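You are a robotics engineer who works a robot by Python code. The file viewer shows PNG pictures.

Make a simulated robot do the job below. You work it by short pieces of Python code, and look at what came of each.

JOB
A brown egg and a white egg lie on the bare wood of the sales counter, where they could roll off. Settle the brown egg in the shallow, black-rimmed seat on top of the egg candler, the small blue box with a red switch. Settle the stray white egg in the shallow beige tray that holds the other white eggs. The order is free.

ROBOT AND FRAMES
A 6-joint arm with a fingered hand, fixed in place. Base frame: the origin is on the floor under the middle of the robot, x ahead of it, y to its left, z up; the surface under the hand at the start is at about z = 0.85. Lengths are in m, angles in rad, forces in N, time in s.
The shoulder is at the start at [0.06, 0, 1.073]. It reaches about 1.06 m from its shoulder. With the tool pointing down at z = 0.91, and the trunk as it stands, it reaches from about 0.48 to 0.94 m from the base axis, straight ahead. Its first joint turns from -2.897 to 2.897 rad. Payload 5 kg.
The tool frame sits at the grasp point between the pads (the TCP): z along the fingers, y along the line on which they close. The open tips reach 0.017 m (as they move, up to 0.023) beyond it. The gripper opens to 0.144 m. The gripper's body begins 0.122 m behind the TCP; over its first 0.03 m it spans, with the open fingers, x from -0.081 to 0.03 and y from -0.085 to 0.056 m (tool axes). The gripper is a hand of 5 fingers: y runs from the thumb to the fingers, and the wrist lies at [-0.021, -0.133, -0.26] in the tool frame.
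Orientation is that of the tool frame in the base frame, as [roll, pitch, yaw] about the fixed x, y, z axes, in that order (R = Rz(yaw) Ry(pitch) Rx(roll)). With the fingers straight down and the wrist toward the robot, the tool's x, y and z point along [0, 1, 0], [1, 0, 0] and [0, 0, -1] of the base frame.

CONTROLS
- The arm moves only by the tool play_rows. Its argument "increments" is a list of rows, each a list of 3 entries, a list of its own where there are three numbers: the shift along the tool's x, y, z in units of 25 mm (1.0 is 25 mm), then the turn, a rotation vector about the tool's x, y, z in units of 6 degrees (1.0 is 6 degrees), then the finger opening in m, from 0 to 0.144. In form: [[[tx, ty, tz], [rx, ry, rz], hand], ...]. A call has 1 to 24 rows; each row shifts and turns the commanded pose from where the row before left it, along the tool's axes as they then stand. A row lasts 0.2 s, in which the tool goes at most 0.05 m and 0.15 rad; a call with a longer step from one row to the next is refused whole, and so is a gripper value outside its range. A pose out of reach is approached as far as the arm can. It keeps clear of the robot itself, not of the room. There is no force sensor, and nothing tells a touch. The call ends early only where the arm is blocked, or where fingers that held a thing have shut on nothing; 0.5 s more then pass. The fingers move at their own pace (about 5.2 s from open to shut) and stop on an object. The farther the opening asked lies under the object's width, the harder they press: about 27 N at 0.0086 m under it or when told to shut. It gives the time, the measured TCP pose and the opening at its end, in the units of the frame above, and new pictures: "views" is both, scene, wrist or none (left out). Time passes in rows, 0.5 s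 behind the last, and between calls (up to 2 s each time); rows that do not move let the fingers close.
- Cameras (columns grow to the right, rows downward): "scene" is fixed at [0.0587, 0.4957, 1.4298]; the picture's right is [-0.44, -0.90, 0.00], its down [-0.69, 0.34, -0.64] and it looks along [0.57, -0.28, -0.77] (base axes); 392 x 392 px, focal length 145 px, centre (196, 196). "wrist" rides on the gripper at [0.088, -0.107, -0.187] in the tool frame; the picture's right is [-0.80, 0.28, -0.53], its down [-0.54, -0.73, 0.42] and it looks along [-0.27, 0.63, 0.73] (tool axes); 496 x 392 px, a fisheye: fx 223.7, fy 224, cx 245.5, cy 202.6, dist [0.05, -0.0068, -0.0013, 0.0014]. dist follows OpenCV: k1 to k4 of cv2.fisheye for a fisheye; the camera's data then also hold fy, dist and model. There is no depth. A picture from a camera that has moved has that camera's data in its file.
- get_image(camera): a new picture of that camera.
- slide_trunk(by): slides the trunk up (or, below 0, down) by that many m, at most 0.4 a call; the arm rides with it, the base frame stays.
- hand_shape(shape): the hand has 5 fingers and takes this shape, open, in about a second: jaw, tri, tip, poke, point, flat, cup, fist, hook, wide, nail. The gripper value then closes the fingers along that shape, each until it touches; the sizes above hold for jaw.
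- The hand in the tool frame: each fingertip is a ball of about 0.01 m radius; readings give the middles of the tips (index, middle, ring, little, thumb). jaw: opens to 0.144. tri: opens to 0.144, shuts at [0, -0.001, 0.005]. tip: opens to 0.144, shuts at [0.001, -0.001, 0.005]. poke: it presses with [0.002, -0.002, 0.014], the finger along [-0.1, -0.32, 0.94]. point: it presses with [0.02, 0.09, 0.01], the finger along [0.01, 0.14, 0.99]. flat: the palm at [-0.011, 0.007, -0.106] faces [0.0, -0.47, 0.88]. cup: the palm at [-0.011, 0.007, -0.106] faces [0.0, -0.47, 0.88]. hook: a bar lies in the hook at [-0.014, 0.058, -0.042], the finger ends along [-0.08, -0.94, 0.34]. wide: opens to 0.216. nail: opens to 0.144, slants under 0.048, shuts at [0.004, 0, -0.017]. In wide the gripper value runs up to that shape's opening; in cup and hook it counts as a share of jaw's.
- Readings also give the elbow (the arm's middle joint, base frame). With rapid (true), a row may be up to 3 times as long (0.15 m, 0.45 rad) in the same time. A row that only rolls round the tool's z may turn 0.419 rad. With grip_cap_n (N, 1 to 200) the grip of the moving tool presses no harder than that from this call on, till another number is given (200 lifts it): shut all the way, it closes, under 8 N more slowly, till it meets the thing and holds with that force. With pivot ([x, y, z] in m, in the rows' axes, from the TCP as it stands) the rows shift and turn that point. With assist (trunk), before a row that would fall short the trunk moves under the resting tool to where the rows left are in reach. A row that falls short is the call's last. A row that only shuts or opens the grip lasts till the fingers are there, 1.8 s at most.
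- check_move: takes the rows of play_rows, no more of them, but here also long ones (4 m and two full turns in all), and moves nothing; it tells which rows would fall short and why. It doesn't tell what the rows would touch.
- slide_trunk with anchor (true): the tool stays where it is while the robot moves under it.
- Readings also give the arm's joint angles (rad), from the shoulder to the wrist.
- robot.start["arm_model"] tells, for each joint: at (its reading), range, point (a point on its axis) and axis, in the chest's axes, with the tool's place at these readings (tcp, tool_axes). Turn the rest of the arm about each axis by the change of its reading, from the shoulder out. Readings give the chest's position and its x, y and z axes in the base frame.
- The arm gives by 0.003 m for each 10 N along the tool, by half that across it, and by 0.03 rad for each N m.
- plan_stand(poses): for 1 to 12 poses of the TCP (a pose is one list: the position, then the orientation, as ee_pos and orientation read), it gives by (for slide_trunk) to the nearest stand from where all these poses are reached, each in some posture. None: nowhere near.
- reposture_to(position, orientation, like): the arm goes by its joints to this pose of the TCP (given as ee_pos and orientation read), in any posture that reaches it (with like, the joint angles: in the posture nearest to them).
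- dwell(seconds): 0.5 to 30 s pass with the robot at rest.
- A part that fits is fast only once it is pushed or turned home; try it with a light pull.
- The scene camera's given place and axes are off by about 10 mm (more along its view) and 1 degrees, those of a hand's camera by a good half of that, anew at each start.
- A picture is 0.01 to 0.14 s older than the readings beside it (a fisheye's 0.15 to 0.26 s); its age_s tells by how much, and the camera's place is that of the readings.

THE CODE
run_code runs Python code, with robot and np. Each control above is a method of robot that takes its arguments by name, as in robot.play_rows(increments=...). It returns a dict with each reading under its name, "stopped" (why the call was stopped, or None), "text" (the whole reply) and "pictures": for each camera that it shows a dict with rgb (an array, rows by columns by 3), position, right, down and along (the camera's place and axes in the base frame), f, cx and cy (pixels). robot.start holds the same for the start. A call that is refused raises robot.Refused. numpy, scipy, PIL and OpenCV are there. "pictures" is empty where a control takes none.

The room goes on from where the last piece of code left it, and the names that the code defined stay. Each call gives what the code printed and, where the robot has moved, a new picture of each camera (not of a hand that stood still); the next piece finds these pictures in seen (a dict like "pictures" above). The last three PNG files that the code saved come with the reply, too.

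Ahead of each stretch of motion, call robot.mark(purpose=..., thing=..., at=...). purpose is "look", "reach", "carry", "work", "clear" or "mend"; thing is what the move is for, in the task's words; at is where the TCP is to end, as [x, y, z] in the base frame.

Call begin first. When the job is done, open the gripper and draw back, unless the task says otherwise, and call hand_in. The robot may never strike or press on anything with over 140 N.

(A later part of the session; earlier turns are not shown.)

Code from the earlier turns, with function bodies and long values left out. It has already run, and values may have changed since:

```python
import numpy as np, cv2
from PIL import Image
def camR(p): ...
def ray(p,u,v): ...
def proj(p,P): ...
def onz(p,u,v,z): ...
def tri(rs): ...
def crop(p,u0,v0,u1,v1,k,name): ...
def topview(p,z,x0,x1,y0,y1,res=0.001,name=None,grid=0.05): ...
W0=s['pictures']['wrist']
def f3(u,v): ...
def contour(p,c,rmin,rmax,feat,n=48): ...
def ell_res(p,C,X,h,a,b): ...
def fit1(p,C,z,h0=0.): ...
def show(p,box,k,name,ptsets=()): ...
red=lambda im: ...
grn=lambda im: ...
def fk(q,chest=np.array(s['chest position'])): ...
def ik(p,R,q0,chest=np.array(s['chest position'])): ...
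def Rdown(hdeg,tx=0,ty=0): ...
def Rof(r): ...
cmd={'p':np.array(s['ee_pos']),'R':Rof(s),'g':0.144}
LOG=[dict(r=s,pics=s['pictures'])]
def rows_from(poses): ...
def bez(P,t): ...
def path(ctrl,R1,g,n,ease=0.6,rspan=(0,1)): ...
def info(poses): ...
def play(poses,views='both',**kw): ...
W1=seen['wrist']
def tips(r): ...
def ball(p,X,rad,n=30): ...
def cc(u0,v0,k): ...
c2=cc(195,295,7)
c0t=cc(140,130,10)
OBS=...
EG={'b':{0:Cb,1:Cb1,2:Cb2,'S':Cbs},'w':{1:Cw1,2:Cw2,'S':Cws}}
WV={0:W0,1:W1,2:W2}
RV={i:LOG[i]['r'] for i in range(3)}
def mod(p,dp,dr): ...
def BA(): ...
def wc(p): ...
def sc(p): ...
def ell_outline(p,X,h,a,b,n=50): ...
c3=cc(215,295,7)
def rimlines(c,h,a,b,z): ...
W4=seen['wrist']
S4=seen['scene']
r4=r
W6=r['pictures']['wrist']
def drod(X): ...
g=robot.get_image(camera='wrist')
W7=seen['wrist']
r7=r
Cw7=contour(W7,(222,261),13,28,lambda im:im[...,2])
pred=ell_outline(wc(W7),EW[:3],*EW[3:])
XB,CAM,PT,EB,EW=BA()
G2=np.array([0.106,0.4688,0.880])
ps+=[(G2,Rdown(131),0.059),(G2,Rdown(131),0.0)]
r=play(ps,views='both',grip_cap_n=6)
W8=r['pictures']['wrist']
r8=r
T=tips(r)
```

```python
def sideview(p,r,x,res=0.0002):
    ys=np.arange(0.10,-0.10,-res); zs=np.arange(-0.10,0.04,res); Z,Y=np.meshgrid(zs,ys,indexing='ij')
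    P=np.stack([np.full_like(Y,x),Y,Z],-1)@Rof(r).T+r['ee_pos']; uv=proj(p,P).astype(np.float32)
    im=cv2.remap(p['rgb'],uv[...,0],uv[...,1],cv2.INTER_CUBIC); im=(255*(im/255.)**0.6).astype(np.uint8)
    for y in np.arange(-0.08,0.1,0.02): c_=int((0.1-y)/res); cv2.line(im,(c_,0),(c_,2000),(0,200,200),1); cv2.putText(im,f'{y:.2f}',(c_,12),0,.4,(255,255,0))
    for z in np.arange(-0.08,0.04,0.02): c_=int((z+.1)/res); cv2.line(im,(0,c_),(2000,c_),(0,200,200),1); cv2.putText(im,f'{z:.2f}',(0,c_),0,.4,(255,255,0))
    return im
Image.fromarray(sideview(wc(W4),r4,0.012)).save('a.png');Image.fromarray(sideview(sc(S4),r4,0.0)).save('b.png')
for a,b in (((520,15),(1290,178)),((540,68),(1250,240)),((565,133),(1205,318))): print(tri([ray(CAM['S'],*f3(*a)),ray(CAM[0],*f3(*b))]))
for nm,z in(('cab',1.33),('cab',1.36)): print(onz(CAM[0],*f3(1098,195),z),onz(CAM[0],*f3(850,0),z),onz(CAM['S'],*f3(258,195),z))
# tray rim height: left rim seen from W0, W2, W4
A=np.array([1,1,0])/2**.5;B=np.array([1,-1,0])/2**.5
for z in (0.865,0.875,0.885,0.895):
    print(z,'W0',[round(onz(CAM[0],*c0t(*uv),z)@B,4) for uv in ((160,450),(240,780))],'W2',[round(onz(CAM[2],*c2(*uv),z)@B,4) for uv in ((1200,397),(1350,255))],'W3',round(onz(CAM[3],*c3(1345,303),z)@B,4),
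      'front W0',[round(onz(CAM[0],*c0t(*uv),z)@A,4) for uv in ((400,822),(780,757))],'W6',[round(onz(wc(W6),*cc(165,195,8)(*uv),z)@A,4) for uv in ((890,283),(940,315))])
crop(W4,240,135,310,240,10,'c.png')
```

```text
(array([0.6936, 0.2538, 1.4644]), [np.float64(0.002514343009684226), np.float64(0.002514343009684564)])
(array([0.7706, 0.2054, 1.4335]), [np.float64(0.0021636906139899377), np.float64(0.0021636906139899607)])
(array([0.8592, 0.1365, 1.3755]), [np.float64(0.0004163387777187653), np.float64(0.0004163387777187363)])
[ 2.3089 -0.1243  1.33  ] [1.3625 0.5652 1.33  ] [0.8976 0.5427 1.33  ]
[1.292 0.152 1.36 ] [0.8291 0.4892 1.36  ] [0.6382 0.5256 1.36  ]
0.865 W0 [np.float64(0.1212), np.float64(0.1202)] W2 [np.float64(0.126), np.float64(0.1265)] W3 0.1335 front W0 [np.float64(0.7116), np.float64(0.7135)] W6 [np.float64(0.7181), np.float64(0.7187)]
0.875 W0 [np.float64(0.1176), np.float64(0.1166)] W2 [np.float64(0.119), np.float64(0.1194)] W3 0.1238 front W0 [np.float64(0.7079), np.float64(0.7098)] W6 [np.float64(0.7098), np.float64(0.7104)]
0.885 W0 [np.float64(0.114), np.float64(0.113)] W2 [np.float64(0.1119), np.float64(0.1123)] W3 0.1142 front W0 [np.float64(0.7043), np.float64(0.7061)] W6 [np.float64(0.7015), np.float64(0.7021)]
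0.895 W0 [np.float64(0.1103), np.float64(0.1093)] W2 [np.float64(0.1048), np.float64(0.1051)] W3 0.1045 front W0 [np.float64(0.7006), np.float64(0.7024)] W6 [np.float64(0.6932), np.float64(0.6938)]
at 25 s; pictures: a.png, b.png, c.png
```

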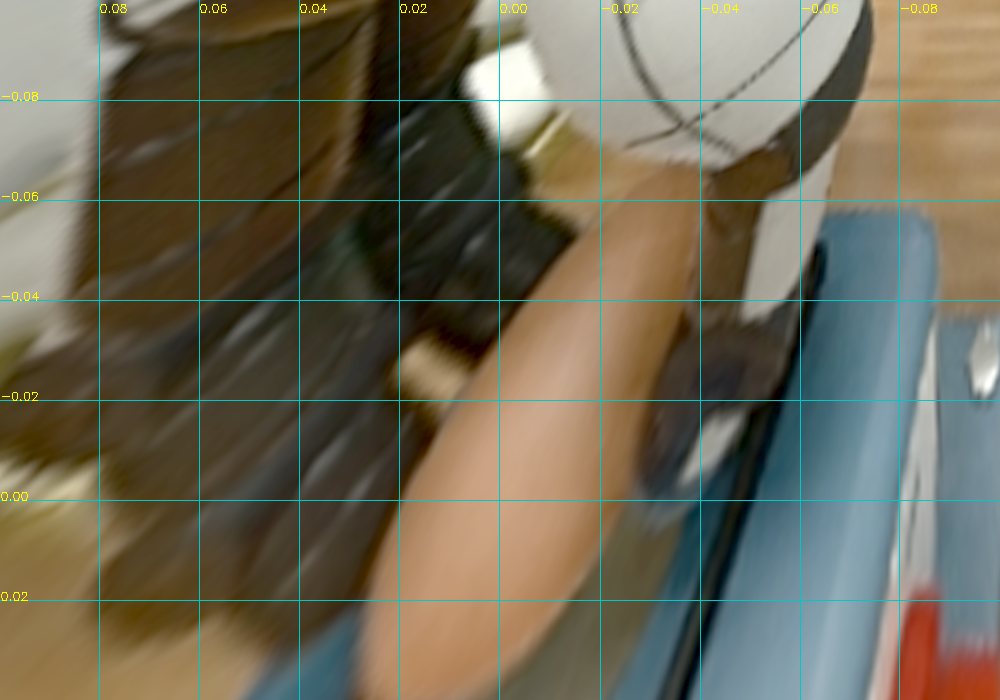

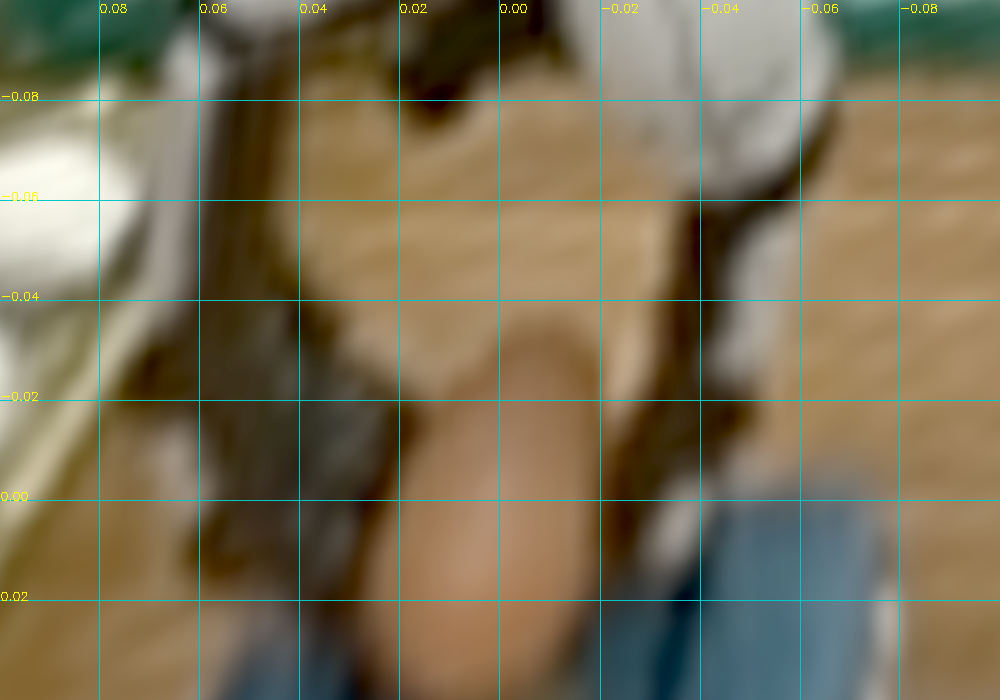

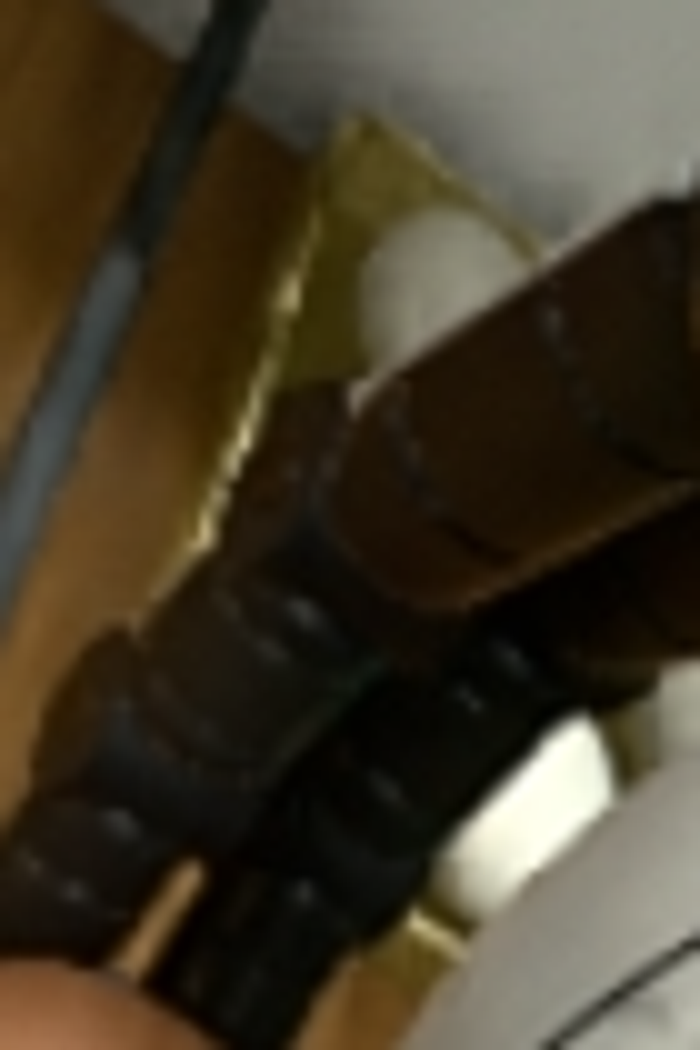

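```python
from scipy.optimize import minimize
TR=dict(A0=0.7055,B0=0.114,zr=0.883,zf=0.860,eggs=[np.array(x) for x in([0.683,0.383,0.882],[0.692,0.4705,0.882],[0.7305,0.4315,0.882])],ea=0.0285,eb=0.022)
eT2=np.array([0.0015,0.0,0.0055])
def seg(a,b,ra,rb,n=6): return [np.r_[np.array(a)*(1-t)+np.array(b)*t,ra*(1-t)+rb*t] for t in np.linspace(0,1,n)]
def handballs(op=0.003):
    H=[]
    for x in (0.0122,-0.0122): H+=seg((x,.028+op,.0056),(x,.047+op,-.007),.009,.011)+seg((x,.047+op,-.007),(x,.059+op,-.032),.011,.012,4)
    H+=seg((0,-.0305-op,.0045),(0,-.041-op,-.022),.0095,.012)
    H+=[np.r_[eT2+[dx,0,0],rr] for dx,rr in((-.012,.0185),(-.002,.0222),(.008,.020),(.017,.0138))]
    return np.array(H)
HB=handballs()
def clear(a,b,hd,tx,ty=0,dz=0.0,det=False):
    R=Rdown(hd,tx,ty); E=A*(TR['A0']+a)+B*(TR['B0']+b)+[0,0,TR['zf']+.022+dz]; P=E+(HB[:,:3]-eT2)@R.T; rad=HB[:,3]; out=[]
    for ax,o in((A,TR['A0']),(B,TR['B0'])):
        u=P@ax-o; z=P[:,2]; s0=np.array([0,TR['zr']-.002]); s1=np.array([0.004,TR['zf']]); Q=np.stack([u,z],1); t=np.clip((Q-s0)@(s1-s0)/((s1-s0)@(s1-s0)),0,1)
        out.append((np.linalg.norm(Q-s0-t[:,None]*(s1-s0),axis=1)-.002-rad).min())
    for e in TR['eggs']:
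        D=P-e; q=np.stack([D@A,D@B,D[:,2]],1); rr=np.array([TR['ea'],TR['eb'],TR['eb']]); k0=np.linalg.norm(q/rr,axis=1);k1=np.linalg.norm(q/rr**2,axis=1); out.append((k0*(k0-1)/k1-rad).min())
    out.append((P[:-4,2]-rad[:-4]-TR['zf']).min()+0.002)
    return (np.array(out),E-R@eT2) if det else min(out)
for hd in (-10,0,15,30,45,60,75,90,105,120,135):
    for tx in (0,-8,-15):
        best=max((minimize(lambda x:-clear(x[0],x[1],hd,tx),x0,method='Nelder-Mead',options=dict(xatol=1e-4,fatol=1e-5)) for x0 in([.04,.035],[.05,.03],[.032,.04])),key=lambda o:-o.fun)
        print(hd,tx,best.x,round(-best.fun,4),clear(*best.x,hd,tx,det=True)[0])
print(Rdown(0,-15))
```

```text
-10 0 [0.0582 0.0344] -0.0035 [ 0.025  -0.0035 -0.0035 -0.0035  0.0023  0.0149]
-10 -8 [0.0602 0.0384] -0.0022 [ 0.024  -0.0022 -0.0022 -0.0022  0.0034  0.0108]
-10 -15 [0.0634 0.0431] -0.0017 [ 0.0234 -0.0017 -0.0017 -0.0017  0.0046  0.0068]
0 0 [0.0457 0.0319] -0.002 [ 0.0088 -0.002  -0.002  -0.002   0.012   0.0149]
0 -8 [0.0498 0.0362] -0.0004 [ 0.0097 -0.0004 -0.0004 -0.0004  0.0119  0.0108]
0 -15 [0.0539 0.0403] 0.0001 [0.0098 0.0001 0.0001 0.0001 0.0124 0.0068]
15 0 [0.0387 0.0414] -0.0024 [-0.0024  0.0106 -0.0024 -0.0024  0.0086  0.0149]
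15 -8 [0.0438 0.0433] -0.0007 [-0.0007  0.0124 -0.0006 -0.0007  0.0089  0.0108]
15 -15 [0.0489 0.0459] 0.0001 [0.0001 0.0132 0.0001 0.0001 0.0096 0.0068]
30 0 [0.0389 0.0272] -0.0051 [-0.005  -0.005   0.0198 -0.0051  0.0205  0.0149]
30 -8 [0.0232 0.0461] -0.0018 [-0.0018  0.0135 -0.0004  0.0102  0.0217  0.0108]
30 -15 [0.0232 0.0476] -0.0017 [-0.0017  0.015  -0.0004  0.0153  0.0255  0.0068]
45 0 [0.0233 0.0434] -0.0011 [-0.0011  0.0104  0.0072  0.0073  0.0232  0.0149]
45 -8 [0.0233 0.0421] -0.0011 [-0.0011  0.009   0.0085  0.0122  0.0276  0.0108]
45 -15 [0.0233 0.0494] -0.0011 [-0.0011  0.0162  0.0019  0.016   0.0267  0.0068]
60 0 [0.0387 0.0277] -0.0045 [-0.0045 -0.0045  0.0186 -0.0045  0.041   0.0149]
60 -8 [0.0433 0.0292] -0.003 [-0.003  -0.003   0.0168 -0.003   0.0396  0.0108]
60 -15 [0.0489 0.0299] -0.0024 [-0.0024 -0.0024  0.0163 -0.0024  0.0383  0.0068]
75 0 [0.0384 0.0376] -0.0011 [-0.0011 -0.0011  0.0098 -0.0011  0.0408  0.0149]
75 -8 [0.0438 0.035 ] 0.0005 [0.0005 0.0006 0.0123 0.0005 0.0385 0.0108]
75 -15 [0.0487 0.0326] 0.0012 [0.0012 0.0012 0.015  0.0012 0.0368 0.0068]
90 0 [0.035  0.0483] 0.001 [0.001  0.001  0.001  0.0058 0.0366 0.0149]
90 -8 [0.0429 0.0452] 0.004 [0.0054 0.004  0.004  0.0041 0.0321 0.0108]
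90 -15 [0.0454 0.0414] 0.0045 [0.0045 0.0045 0.0045 0.0058 0.0326 0.0068]
105 0 [0.0309 0.0519] 0.0002 [0.0003 0.0002 0.0002 0.0188 0.0379 0.0149]
105 -8 [0.0324 0.0454] 0.0018 [0.0018 0.0018 0.0018 0.0215 0.0401 0.0108]
105 -15 [0.0337 0.0412] 0.0023 [0.0023 0.0023 0.0023 0.0231 0.0416 0.0068]
120 0 [0.0289 0.0462] -0.0034 [-0.0034 -0.0034 -0.0034  0.0293  0.0431  0.0149]
120 -8 [0.0301 0.0398] -0.0022 [-0.0022 -0.0022 -0.0022  0.0279  0.046   0.0108]
120 -15 [0.0358 0.0286] -0.0015 [ 0.0034 -0.0015 -0.0013  0.023   0.0497  0.0068]
135 0 [0.0626 0.0222] -0.0022 [ 0.0292 -0.0022  0.009   0.0008  0.0273  0.0149]
135 -8 [0.0412 0.0229] -0.0016 [ 0.0082 -0.0016  0.0013  0.0195  0.0408  0.0108]
135 -15 [0.0643 0.0232] -0.0012 [ 0.0308 -0.0012 -0.0012 -0.0011  0.0188  0.0068]
[[ 0.      0.9659  0.2588]
 [ 1.      0.      0.    ]
 [ 0.      0.2588 -0.9659]]
at 25 s; pictures: none, as the robot has not moved
```

```python
S8=r8['pictures']['scene']
crop(S8,140,75,270,200,9,'a.png'); crop(W1,295,250,470,392,7,'b.png'); crop(W0,215,145,320,280,8,'c.png')
```

```text
at 25 s; pictures: a.png, b.png, c.png
```

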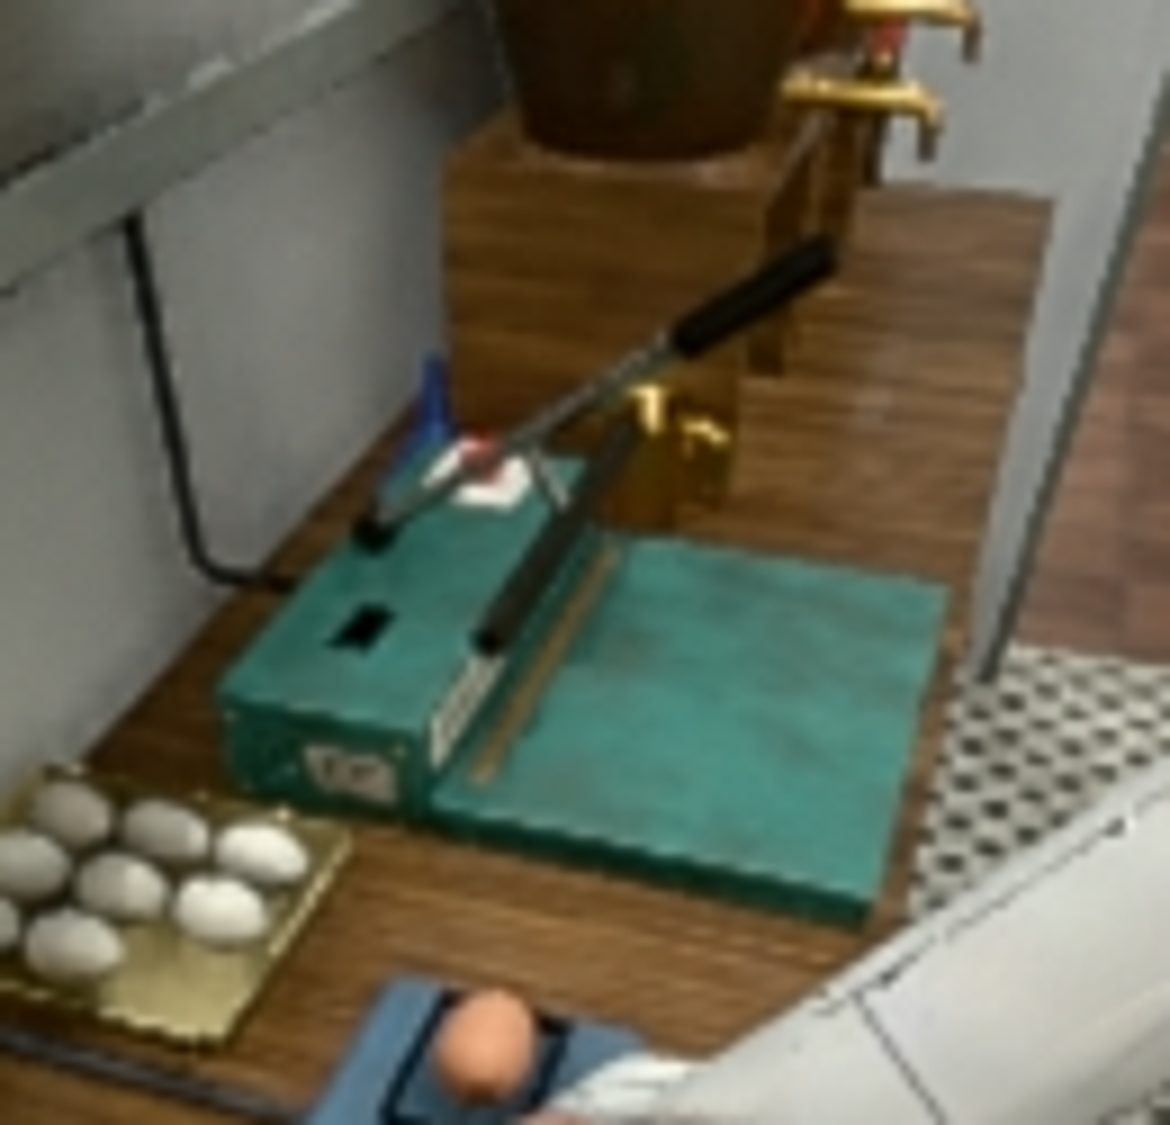

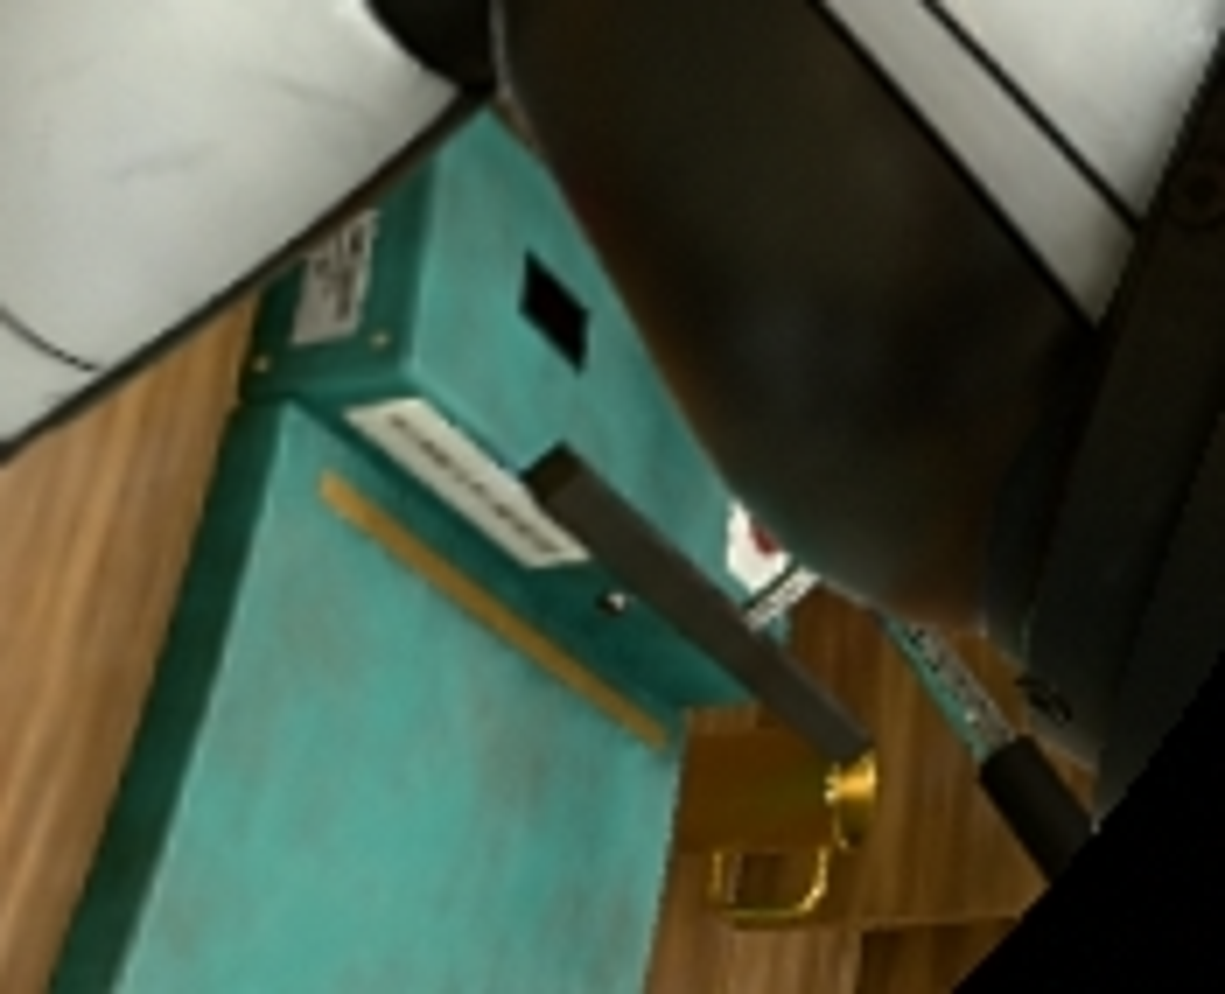

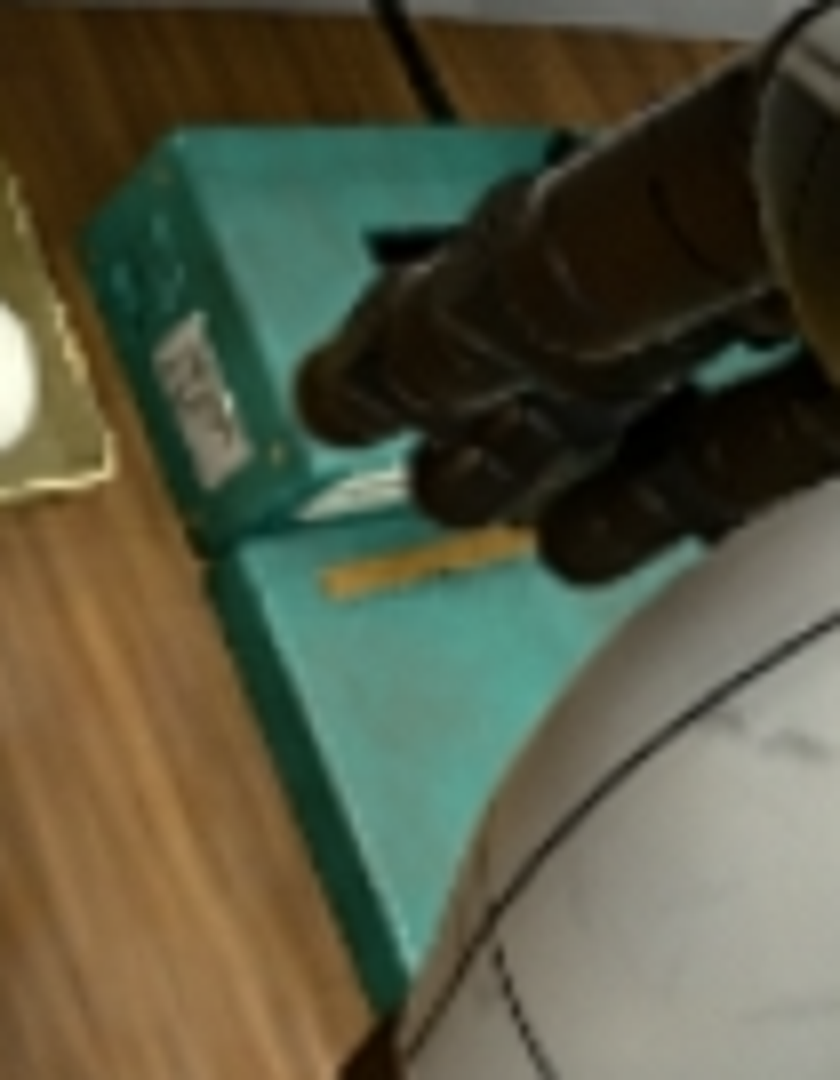

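```python
cS=cc(140,75,9);cW=cc(295,250,7)
bar=tri([ray(CAM['S'],*cS(487,643)),ray(CAM[1],*cW(550,470))]);hd_=tri([ray(CAM['S'],*cS(680,345)),ray(CAM[1],*cW(1005,755))]);print(bar,hd_)
cl,P2=clear(0.0436,0.044,90,-10,det=True);print(cl,P2)
R2=Rdown(90,-10)
ps=path([(0.106,0.467,1.02),(0.35,0.35,1.08),(0.63,0.42,1.08),(P2[0],P2[1],0.945)],R2,0.0,24,ease=0.85,rspan=(0.05,0.9))
info(ps)
q=r['joint angles']
for pp,RR,g in ps:
    q,e=ik(pp,RR,q); J=fk(q)[2]; d=[drod(X) for X in (J[5],J[6],pp+RR@[0.02,0.075,-0.09],pp+RR@[0.02,0.0,-0.17])]
    print(pp,q[[0,1,3,4,5,6]].round(2),round(e,4),np.round(d,3),'wrist',J[5],round(np.linalg.norm(J[5]-bar[0]),3))
```

```text
(array([0.7238, 0.1799, 0.9906]), [np.float64(0.0009157560401130211), np.float64(0.0009157560401130527)]) (array([0.7885, 0.0169, 1.1146]), [np.float64(0.0003830786218519454), np.float64(0.0003830786218518541)])
[0.0053 0.0043 0.0044 0.0047 0.0323 0.0097] [0.6429 0.417  0.8874]
max step 0.047338150276286545 max turn 0.05128235262236796
every row is in reach
fingertips at the last pose, as now bent (base frame): [[0.631, 0.443, 0.944], [0.655, 0.444, 0.945], [0.678, 0.39, 1.028], [0.694, 0.389, 1.036], [0.643, 0.385, 0.936]]
[0.1062 0.4686 0.8859] [-1.19  0.17  2.21  0.78  0.81 -2.07] 0.0 [0.153 0.169 0.275 0.213] wrist [0.2097 0.3821 1.1461] 0.574
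[0.1072 0.468  0.896 ] [-1.19  0.15  2.21  0.75  0.83 -2.04] 0.0 [0.149 0.161 0.266 0.206] wrist [0.2108 0.3814 1.1562] 0.576
[0.1103 0.4665 0.9095] [-1.18  0.12  2.2   0.71  0.85 -2.01] 0.0 [0.146 0.153 0.254 0.196] wrist [0.2136 0.3792 1.1696] 0.576
[0.1168 0.4636 0.9256] [-1.17  0.08  2.2   0.68  0.87 -1.97] 0.0 [0.149 0.146 0.238 0.183] wrist [0.2182 0.3718 1.1848] 0.575
[0.1277 0.4591 0.9433] [-1.14  0.03  2.21  0.65  0.9  -1.94] 0.0 [0.156 0.142 0.219 0.169] wrist [0.2268 0.3621 1.2016] 0.57
[0.1443 0.453  0.9618] [-1.09 -0.01  2.2   0.62  0.94 -1.92] 0.0 [0.167 0.141 0.198 0.154] wrist [0.2405 0.3502 1.2188] 0.561
[0.167  0.4456 0.9801] [-1.03 -0.04  2.19  0.59  0.98 -1.92] 0.0 [0.184 0.147 0.174 0.136] wrist [0.2599 0.3365 1.2358] 0.548
[0.1961 0.4372 0.9974] [-0.96 -0.06  2.17  0.55  1.04 -1.93] 0.0 [0.206 0.161 0.149 0.12 ] wrist [0.285  0.3216 1.2516] 0.53
[0.2311 0.4286 1.013 ] [-0.87 -0.06  2.13  0.53  1.1  -1.95] 0.0 [0.233 0.182 0.124 0.113] wrist [0.3156 0.3063 1.2657] 0.508
[0.2714 0.4206 1.0264] [-0.78 -0.03  2.07  0.5   1.16 -1.98] 0.0 [0.263 0.209 0.102 0.12 ] wrist [0.3509 0.2915 1.2772] 0.483
[0.3156 0.4136 1.0368] [-0.7   0.01  2.    0.49  1.21 -2.01] 0.0 [0.295 0.242 0.101 0.142] wrist [0.3897 0.2779 1.2858] 0.457
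[0.3621 0.4084 1.0441] [-0.62  0.07  1.92  0.48  1.25 -2.03] 0.0 [0.329 0.277 0.125 0.173] wrist [0.4303 0.2662 1.2911] 0.429
[0.4091 0.405  1.0478] [-0.56  0.15  1.82  0.47  1.28 -2.04] 0.0 [0.362 0.312 0.163 0.209] wrist [0.4712 0.2567 1.2929] 0.401
[0.4547 0.4037 1.0478] [-0.5   0.23  1.72  0.47  1.3  -2.04] 0.0 [0.393 0.347 0.205 0.247] wrist [0.5104 0.2497 1.2909] 0.375
[0.4973 0.4041 1.0442] [-0.46  0.32  1.62  0.48  1.31 -2.03] 0.0 [0.421 0.379 0.248 0.283] wrist [0.5465 0.2448 1.2853] 0.35
[0.5353 0.4058 1.0372] [-0.43  0.4   1.53  0.49  1.31 -2.01] 0.0 [0.446 0.407 0.288 0.316] wrist [0.578  0.2419 1.2764] 0.327
[0.5676 0.4083 1.0272] [-0.41  0.47  1.45  0.5   1.3  -1.99] 0.0 [0.466 0.431 0.323 0.344] wrist [0.604  0.2402 1.2646] 0.305
[0.5935 0.411  1.0149] [-0.4   0.54  1.39  0.52  1.27 -1.97] 0.0 [0.481 0.45  0.353 0.368] wrist [0.6239 0.2393 1.2505] 0.285
[0.6131 0.4135 1.001 ] [-0.39  0.59  1.35  0.55  1.24 -1.95] 0.0 [0.492 0.464 0.378 0.386] wrist [0.6379 0.2388 1.235 ] 0.266
[0.6268 0.4154 0.9864] [-0.38  0.63  1.33  0.57  1.22 -1.95] 0.0 [0.5   0.475 0.396 0.4  ] wrist [0.6481 0.2389 1.2195] 0.248
[0.6354 0.4165 0.9724] [-0.38  0.67  1.3   0.58  1.21 -1.96] 0.0 [0.506 0.483 0.409 0.41 ] wrist [0.6567 0.2401 1.2055] 0.233
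[0.6401 0.417  0.9601] [-0.38  0.69  1.29  0.59  1.2  -1.97] 0.0 [0.51  0.489 0.417 0.417] wrist [0.6614 0.2406 1.1932] 0.22
[0.6422 0.4171 0.9506] [-0.38  0.71  1.29  0.6   1.19 -1.98] 0.0 [0.512 0.492 0.423 0.421] wrist [0.6635 0.2407 1.1837] 0.211
[0.6429 0.417  0.945 ] [-0.38  0.71  1.29  0.6   1.19 -1.99] 0.0 [0.513 0.493 0.426 0.423] wrist [0.6642 0.2406 1.1781] 0.206
at 25 s; pictures: scene, wrist
```

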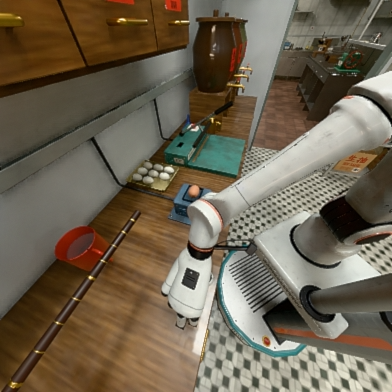

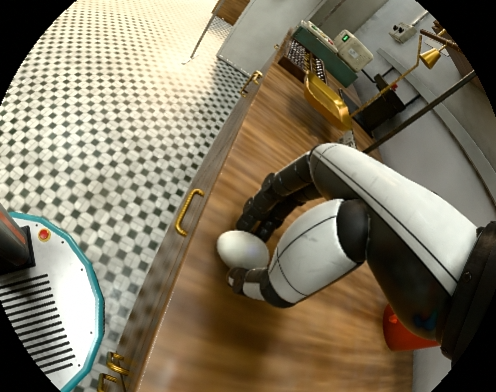

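```python
robot.mark(purpose='carry',thing='white egg',at=P2.tolist())
r=play(ps,views=None)
```

```text
t: 31.1
ee_pos: [0.6433, 0.4141, 0.9448]
orientation: [2.966, 0.001, 3.136]
finger_gap: 0.0368
shape: tri
fingertips: [[0.0128, 0.0281, 0.0055], [-0.0117, 0.0278, 0.0054], [-0.0358, -0.0063, -0.093], [-0.0527, -0.0082, -0.1001], [-0.0008, -0.031, 0.0045]]
joint angles: [-0.375, 0.702, 0.0, 1.306, 0.611, 1.183, -1.993]
elbow: [0.3001, 0.0934, 1.3188]
joints allow a turn about the tool's z of: [0.873, -0.873]
trunk travel left (down, up): [-0.482, 0.108]
chest position: [0.0017, 0.001, 1.0709]
chest axes: [[1.0, 0.0, -0.0014], [0.0, 1.0, -0.0013], [0.0014, 0.0013, 1.0]]
stopped None err [ 0.0004 -0.0029 -0.0002] [ 0.0011 -0.001  -0.0056]
at 31 s; pictures: scene, wrist
```

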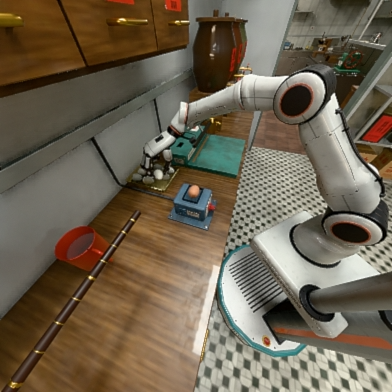

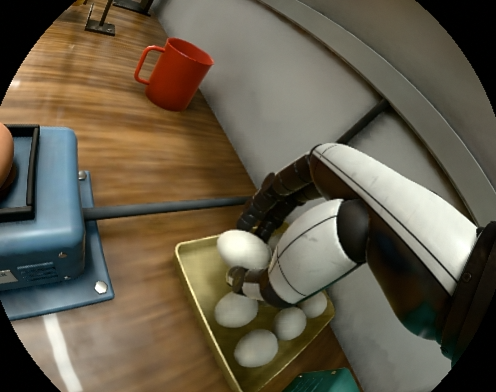

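```python
W9=seen['wrist'];S9=seen['scene'];r9=r;p=wc(W9)
def trayl(z,ins=0):
    t=np.linspace(0,1,30)[:,None];o=A*(TR['A0']+ins)+B*(TR['B0']+ins)+[0,0,z];la=.231-2*ins;lb=.196-2*ins
    return np.concatenate([o+t*A*la,o+t*B*lb,o+A*la+t*B*lb,o+B*lb+t*A*la])
E9=np.array(r9['ee_pos'])+Rof(r9)@eT2
show(W9,(165,215,345,392),7,'a.png',[(proj(p,trayl(.882)),(255,0,0)),(proj(p,trayl(.860,.004)),(0,255,255)),(ell_outline(p,E9,0,*EW[4:]),(0,0,255))]+[(ell_outline(p,e,np.pi/4,.0285,.022),(0,255,0)) for e in TR['eggs']])
im=np.array(crop(W9,165,215,345,392,7,'b.png')).astype(float); Image.fromarray(np.clip(255*(im/200)**0.8,0,255).astype(np.uint8)).save('b.png')
show(W9,(0,110,130,330),6,'c.png',[(proj(p,PT[k]),(255,0,0)) for k in PT])
print(Rof(r9).T@(W9['position']-r9['ee_pos']))
```

```text
[ 0.0886 -0.1082 -0.1873]
at 31 s; pictures: a.png, b.png, c.png
```

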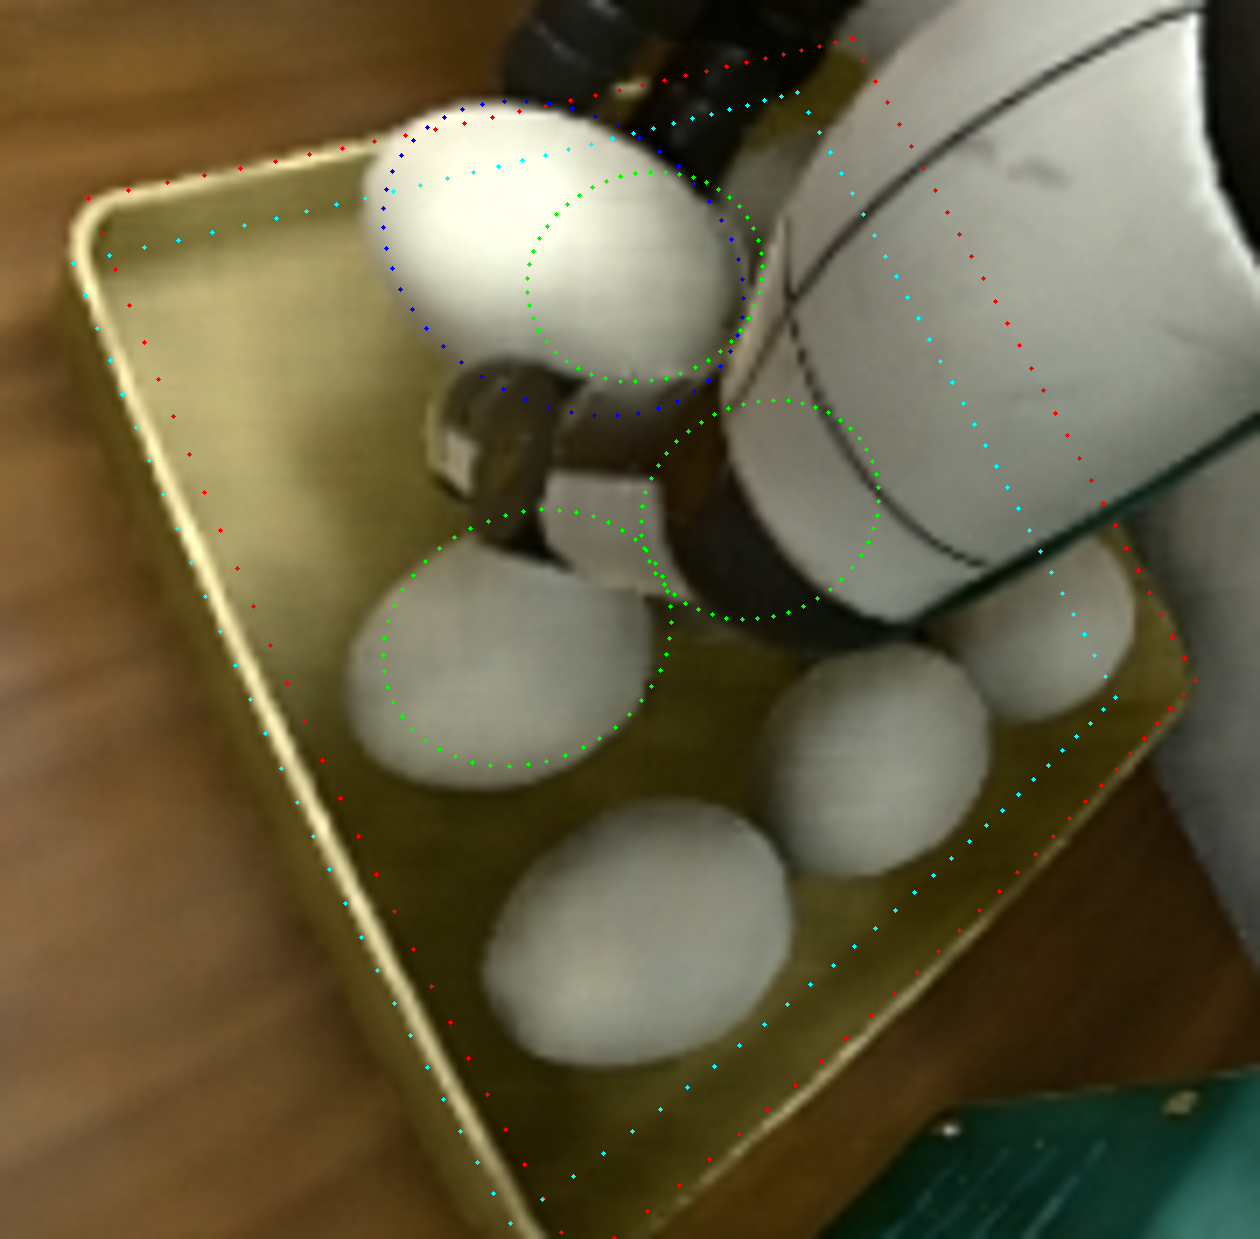

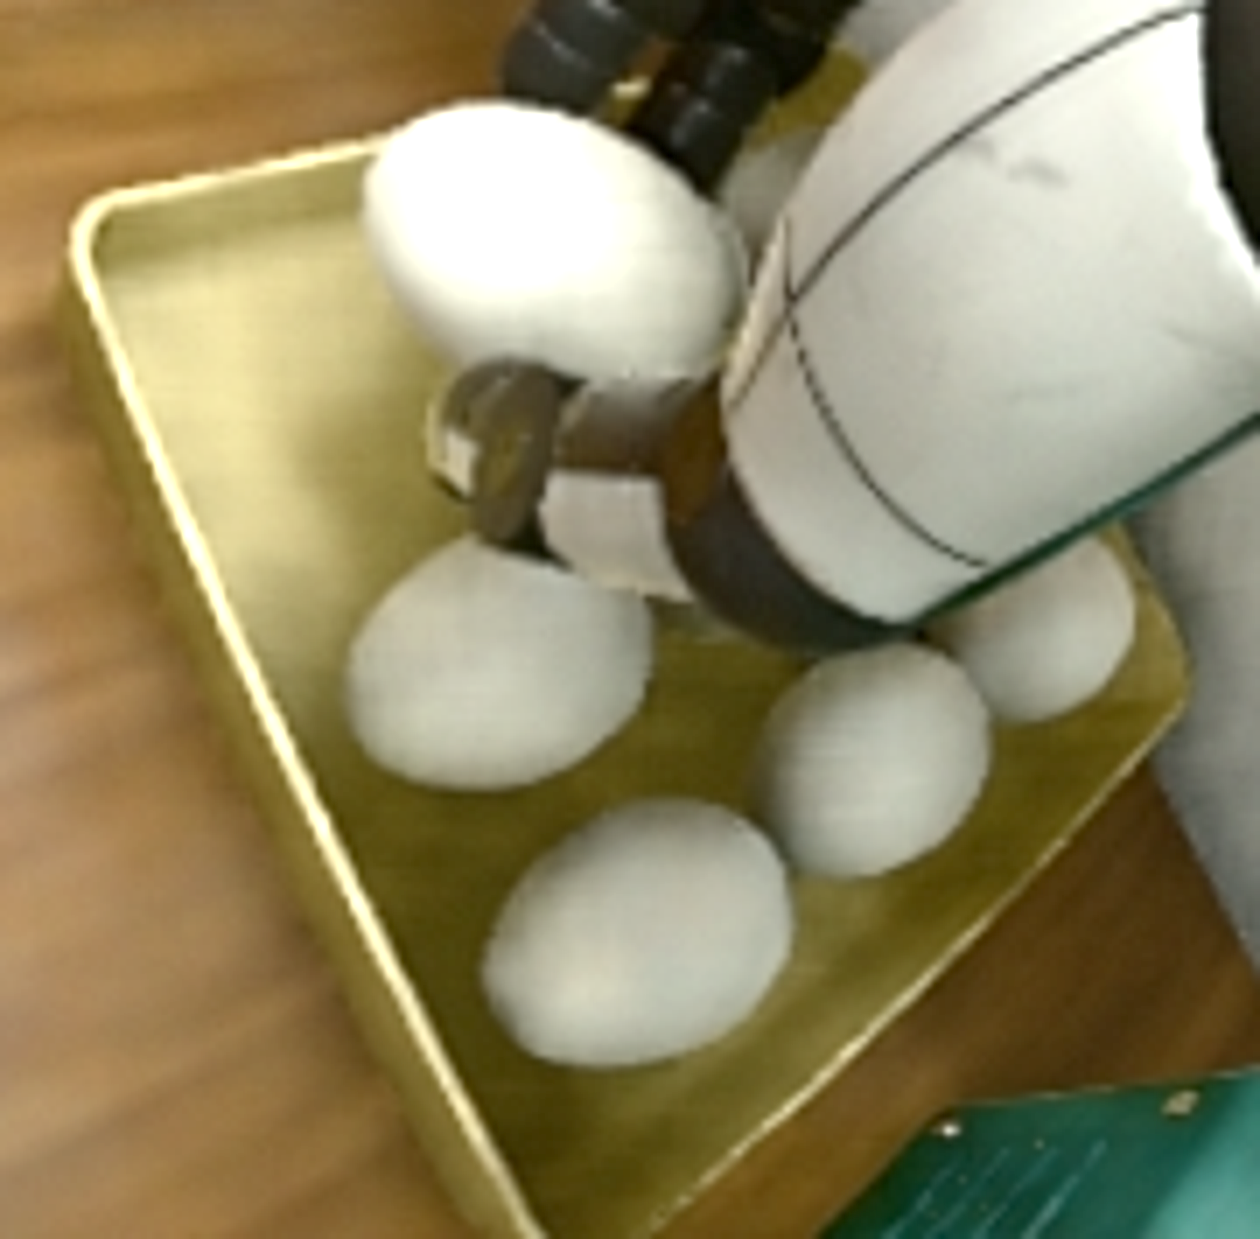

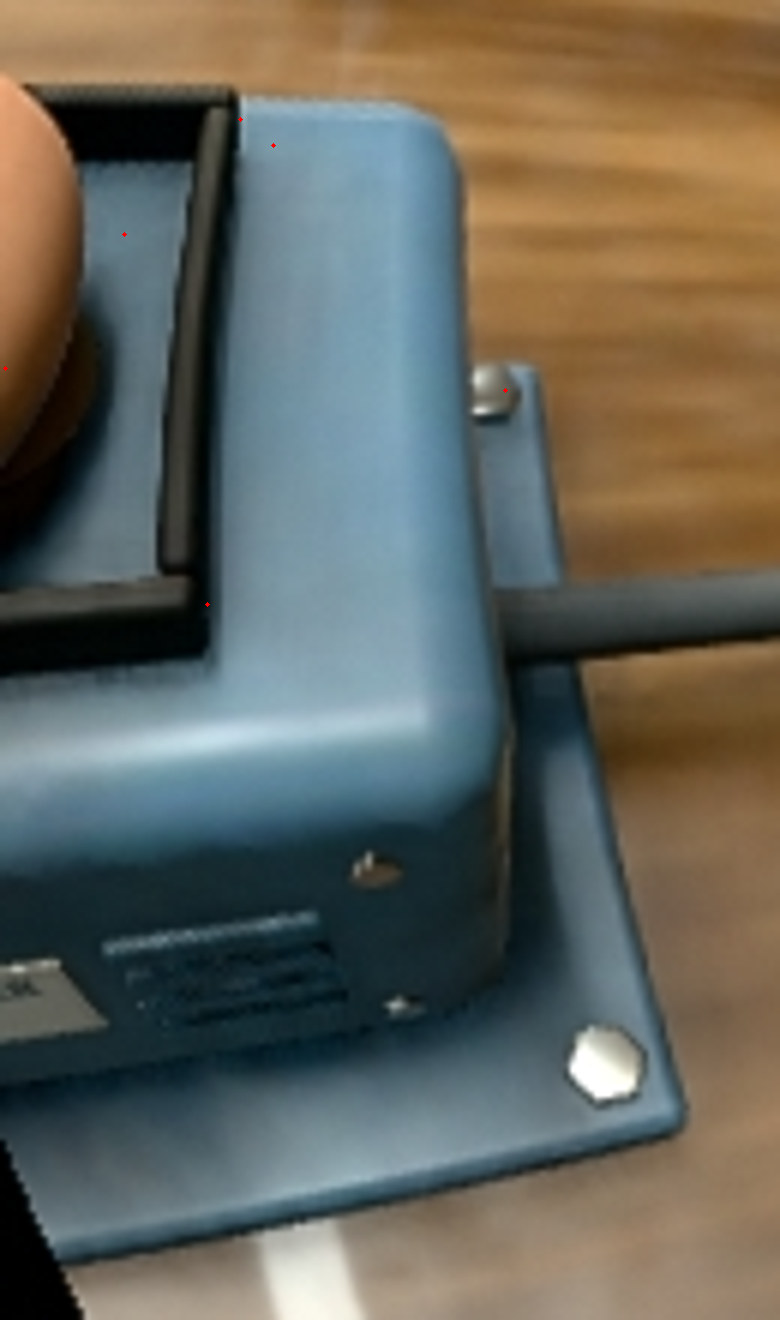

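```python
g=robot.get_image(camera='wrist');W9b=g['pictures']['wrist']; print(W9b['position']-W9['position'],np.abs(W9b['rgb'].astype(float)-W9['rgb']).mean(), cv2.phaseCorrelate(W9['rgb'][200:390,40:210,1].astype(np.float32),W9b['rgb'][200:390,40:210,1].astype(np.float32)))
c9=cc(165,215,7);c9c=cc(0,110,6);WV[9]=W9;RV[9]=r9
OBS['efm'][9]=c9(500,659);OBS['efr'][9]=c9(639,932);OBS['emr']={0:c0t(648,411),9:c9(875,760),'S':f3(475,501)}
OBS['sA'][9]=c9c(492,391);OBS['seatBL'][9]=c9c(220,110);OBS['seatBR'][9]=c9c(180,607)
OBS['cable'][9]=(387,103)
OBS['tc']={0:c0t(283,836),9:c9(93,212)}
XB,CAM,PT,EB,EW=BA(); print(XB[12+6*6:18+6*6])
p=CAM[9]
for z in (0.872,0.877,0.882):
    print(z,'left',[round(onz(p,*c9(*uv),z)@B,4) for uv in ((150,192),(350,152),(628,88))],[round(onz(CAM[0],*c0t(*uv),z)@B,4) for uv in ((160,450),(240,780))],[round(onz(CAM[2],*c2(*uv),z)@B,4) for uv in ((1200,397),(1350,255))],
     'front',[round(onz(p,*c9(*uv),z)@A,4) for uv in ((105,330),(240,650),(440,1060))],[round(onz(CAM[0],*c0t(*uv),z)@A,4) for uv in ((400,822),(780,757))],'right',[round(onz(p,*c9(*uv),z)@B,4) for uv in ((850,1050),(1055,848))],round(onz(CAM[0],*c0t(840,590),z)@B,4))
for z in (0.85,0.855,0.86): print(z,'floor edge',[round(onz(p,*c9(*uv),z)@B,4) for uv in ((180,262),(330,228))],'outer bottom',[round(onz(p,*c9(*uv),z)@A,4) for uv in ((135,520),(290,890),(440,1200))])
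for k in ('efm','efr','emr','emm','eml','ebl'): print(k,PT[k]@A,PT[k]@B)
Cfr=contour(W9,c9(639,932),12,28,lambda im:im[...,2]);print(fit1(p,Cfr,PT['efr'][2],0.78))
```

```text
[0. 0. 0.] 0.9017822854948431 ((-0.004036502150938759, -0.0041492264875415685), 1.0075639847252105)
rms 0.7318954519122385 wrist [-0.0022 -0.0015 -0.0056  0.0035  0.0009 -0.0007] [0.001  0.0011 0.0014 0.0027 0.0028 0.002 ] scene [ 0.0081 -0.0023  0.0066  0.006  -0.0022  0.0019]
brown [0.2594 0.4116 0.8742 0.215  0.0282 0.0213] [0.0007 0.0008 0.0019 0.0387 0.0004 0.0003]
white [0.1065 0.4659 0.8734 0.7006 0.0307 0.0221] [0.0008 0.0011 0.0019 0.031  0.0004 0.0002]
sA [0.4301 0.4322 0.8687] [0.0008 0.0009 0.0018]
sB [0.3155 0.3175 0.8676] [0.0008 0.0007 0.0022]
sC [0.4125 0.2187 0.8778] [0.0019 0.0016 0.0046]
lens [0.4226 0.3266 0.9631] [0.0012 0.001  0.0019]
seatBL [0.4178 0.3728 0.9713] [0.0007 0.0008 0.0016]
seatFL [0.3761 0.3306 0.9673] [0.001  0.0008 0.0018]
seatBR [0.472  0.3188 0.97  ] [0.0008 0.0008 0.0019]
seatFR [0.4312 0.2738 0.9642] [0.0021 0.0022 0.0057]
ebl [0.7353 0.5159 0.8872] [0.0035 0.0022 0.0035]
eml [0.6889 0.4673 0.8828] [0.003  0.0018 0.0032]
ebm [0.7739 0.4767 0.8878] [0.004  0.0021 0.0036]
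emm [0.7268 0.4283 0.885 ] [0.0034 0.0018 0.0033]
efm [0.6817 0.3788 0.8774] [0.0021 0.0017 0.0034]
efr [0.7201 0.3394 0.8792] [0.0031 0.0016 0.0041]
rod [0.2339 0.5154 1.213 ] [0.0012 0.0026 0.0017]
oFL [0.3721 0.3303 0.9636] [0.0008 0.0008 0.0017]
oBL [0.4196 0.378  0.9637] [0.0012 0.0009 0.0018]
lab [0.3497 0.3351 0.9002] [0.0015 0.0009 0.0024]
lab2 [0.386  0.3717 0.9268] [0.0015 0.001  0.0021]
lab3 [0.3477 0.3022 0.8715] [0.0012 0.0008 0.0024]
lab4 [0.3474 0.3031 0.952 ] [0.0011 0.0007 0.002 ]
cable [0.7092 0.6097 1.1459] [0.0017 0.0017 0.0018]
emr [0.7706 0.3889 0.8802] [0.0032 0.0019 0.0037]
tc [0.5812 0.4121 0.8886] [0.0011 0.0015 0.0026]
[ 0.0002  0.      0.0005  0.     -0.0001 -0.0017]
0.872 left [np.float64(0.1123), np.float64(0.1125), np.float64(0.1117)] [np.float64(0.1199), np.float64(0.1184)] [np.float64(0.1222), np.float64(0.123)] front [np.float64(0.7054), np.float64(0.7059), np.float64(0.7066)] [np.float64(0.7065), np.float64(0.7076)] right [np.float64(0.3176), np.float64(0.318)] 0.3192
0.877 left [np.float64(0.114), np.float64(0.1143), np.float64(0.1135)] [np.float64(0.1181), np.float64(0.1166)] [np.float64(0.1186), np.float64(0.1194)] front [np.float64(0.7028), np.float64(0.7033), np.float64(0.704)] [np.float64(0.7047), np.float64(0.7057)] right [np.float64(0.3151), np.float64(0.3154)] 0.3155
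0.882 left [np.float64(0.1158), np.float64(0.116), np.float64(0.1152)] [np.float64(0.1162), np.float64(0.1148)] [np.float64(0.115), np.float64(0.1158)] front [np.float64(0.7002), np.float64(0.7008), np.float64(0.7014)] [np.float64(0.7029), np.float64(0.7039)] right [np.float64(0.3126), np.float64(0.3129)] 0.3117
0.85 floor edge [np.float64(0.1201), np.float64(0.1206)] outer bottom [np.float64(0.708), np.float64(0.7065), np.float64(0.7051)]
0.855 floor edge [np.float64(0.1216), np.float64(0.122)] outer bottom [np.float64(0.7056), np.float64(0.7042), np.float64(0.7028)]
0.86 floor edge [np.float64(0.1231), np.float64(0.1235)] outer bottom [np.float64(0.7032), np.float64(0.7018), np.float64(0.7004)]
efm 0.7498775668073163 0.21417101462969468
efr 0.7491366359443365 0.26918161429754184
emr 0.8198906849507712 0.2699265345048217
emm 0.8167534302231401 0.21103983084330363
eml 0.8175441905208799 0.15665731280567227
ebl 0.8847193356451973 0.15515535441866354
(array([0.721 , 0.3396, 0.7316, 0.0305, 0.0222]), np.float64(41.91617778494461), np.float64(0.5077997630524003))
at 31 s; pictures: none, as the robot has not moved
```

```python
TR.update(A0=0.701,B0=0.1157,zr=0.883,zf=0.8565,ea=0.030,eb=0.022,eggs=[A*a+B*b+[0,0,0.879] for a,b in((.7497,.2142),(.8195,.159),(.8195,.2142))])
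for hd in (80,85,90,95):
    for tx in (-10,-13):
        o=minimize(lambda x:-clear(x[0],x[1],hd,tx),[.044,.044],method='Nelder-Mead',options=dict(xatol=1e-4,fatol=1e-5))
        print(hd,tx,o.x,*clear(*o.x,hd,tx,det=True))
print(clear(0.047,0.046,90,-10,det=True))
print([round(clear(0.047,0.046,90,-10,dz=d),4) for d in (0,.005,.01,.02,.03,.05)])
```

```text
80 -10 [0.0457 0.0392] [0.001  0.0011 0.0091 0.001  0.0351 0.0097] [0.6388 0.4172 0.8839]
80 -13 [0.0477 0.0379] [0.0012 0.0012 0.0105 0.0012 0.0346 0.0079] [0.6393 0.4194 0.8839]
85 -10 [0.0448 0.0429] [0.0023 0.0023 0.006  0.0023 0.0332 0.0097] [0.6409 0.4141 0.8839]
85 -13 [0.0469 0.0413] [0.0025 0.0025 0.0072 0.0025 0.0328 0.0079] [0.6412 0.4164 0.8839]
90 -10 [0.0432 0.0457] [0.0031 0.0031 0.0031 0.0049 0.0326 0.0097] [0.6418 0.4111 0.8839]
90 -13 [0.0449 0.0436] [0.0032 0.0032 0.0032 0.0053 0.0325 0.0079] [0.6416 0.4136 0.8839]
95 -10 [0.0393 0.046 ] [0.0022 0.0022 0.0022 0.0106 0.0352 0.0097] [0.6394 0.4083 0.8839]
95 -13 [0.0408 0.0438] [0.0023 0.0023 0.0023 0.011  0.0354 0.0079] [0.6389 0.4106 0.8839]
(array([0.0066, 0.0034, 0.0005, 0.0017, 0.0295, 0.0097]), array([0.6448, 0.4136, 0.8839]))
[np.float64(0.0005), np.float64(0.0015), np.float64(0.0026), np.float64(0.0056), np.float64(0.0107), np.float64(0.0249)]
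at 31 s; pictures: none, as the robot has not moved
```

```python
P2=np.array([0.6417,0.4138,0.8835])
robot.mark(purpose='carry',thing='white egg',at=[0.642,0.411,0.884])
p0=cmd['p'].copy();ps=[]
for t in (0.12,0.34,0.56,0.74,0.87,0.95,1.0):
    pp=p0+(P2-p0)*min(1,t/0.5); pp[2]=p0[2]+(P2[2]-p0[2])*t; ps.append((pp,R2,0.0))
r=play(ps,views='both')
W10=r['pictures']['wrist'];r10=r;p=wc(W10)
E=np.array(r['ee_pos'])+Rof(r)@eT2;print(E,E@A-TR['A0'],E@B-TR['B0'])
show(W10,(165,195,345,372),7,'a.png',[(proj(p,trayl(.882)),(255,0,0)),(ell_outline(p,E,0,*EW[4:]),(0,0,255))]+[(ell_outline(p,e,np.pi/4,.030,.022),(0,255,0)) for e in TR['eggs']+[PT['efr']]])
crop(r['pictures']['scene'],120,145,185,197,16,'b.png')
```

```text
t: 33.0
ee_pos: [0.6429, 0.4102, 0.8855]
orientation: [2.968, 0.001, 3.14]
finger_gap: 0.0368
shape: tri
fingertips: [[0.0128, 0.0281, 0.0055], [-0.0117, 0.0278, 0.0054], [-0.0358, -0.0063, -0.093], [-0.0527, -0.0082, -0.1001], [-0.0008, -0.031, 0.0045]]
joint angles: [-0.37, 0.768, 0.0, 1.349, 0.695, 1.112, -2.084]
elbow: [0.3136, 0.0974, 1.3005]
joints allow a turn about the tool's z of: [0.873, -0.873]
trunk travel left (down, up): [-0.482, 0.108]
chest position: [0.0016, 0.001, 1.0709]
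chest axes: [[1.0, 0.0, -0.0013], [0.0, 1.0, -0.0013], [0.0013, 0.0013, 1.0]]
stopped None err [ 0.0012 -0.0036  0.002 ] [-0.0009 -0.001  -0.0016]
[0.6414 0.4112 0.8801] 0.043271807127675754 0.047114576461638996
at 33 s; pictures: scene, wrist, a.png, b.png
```

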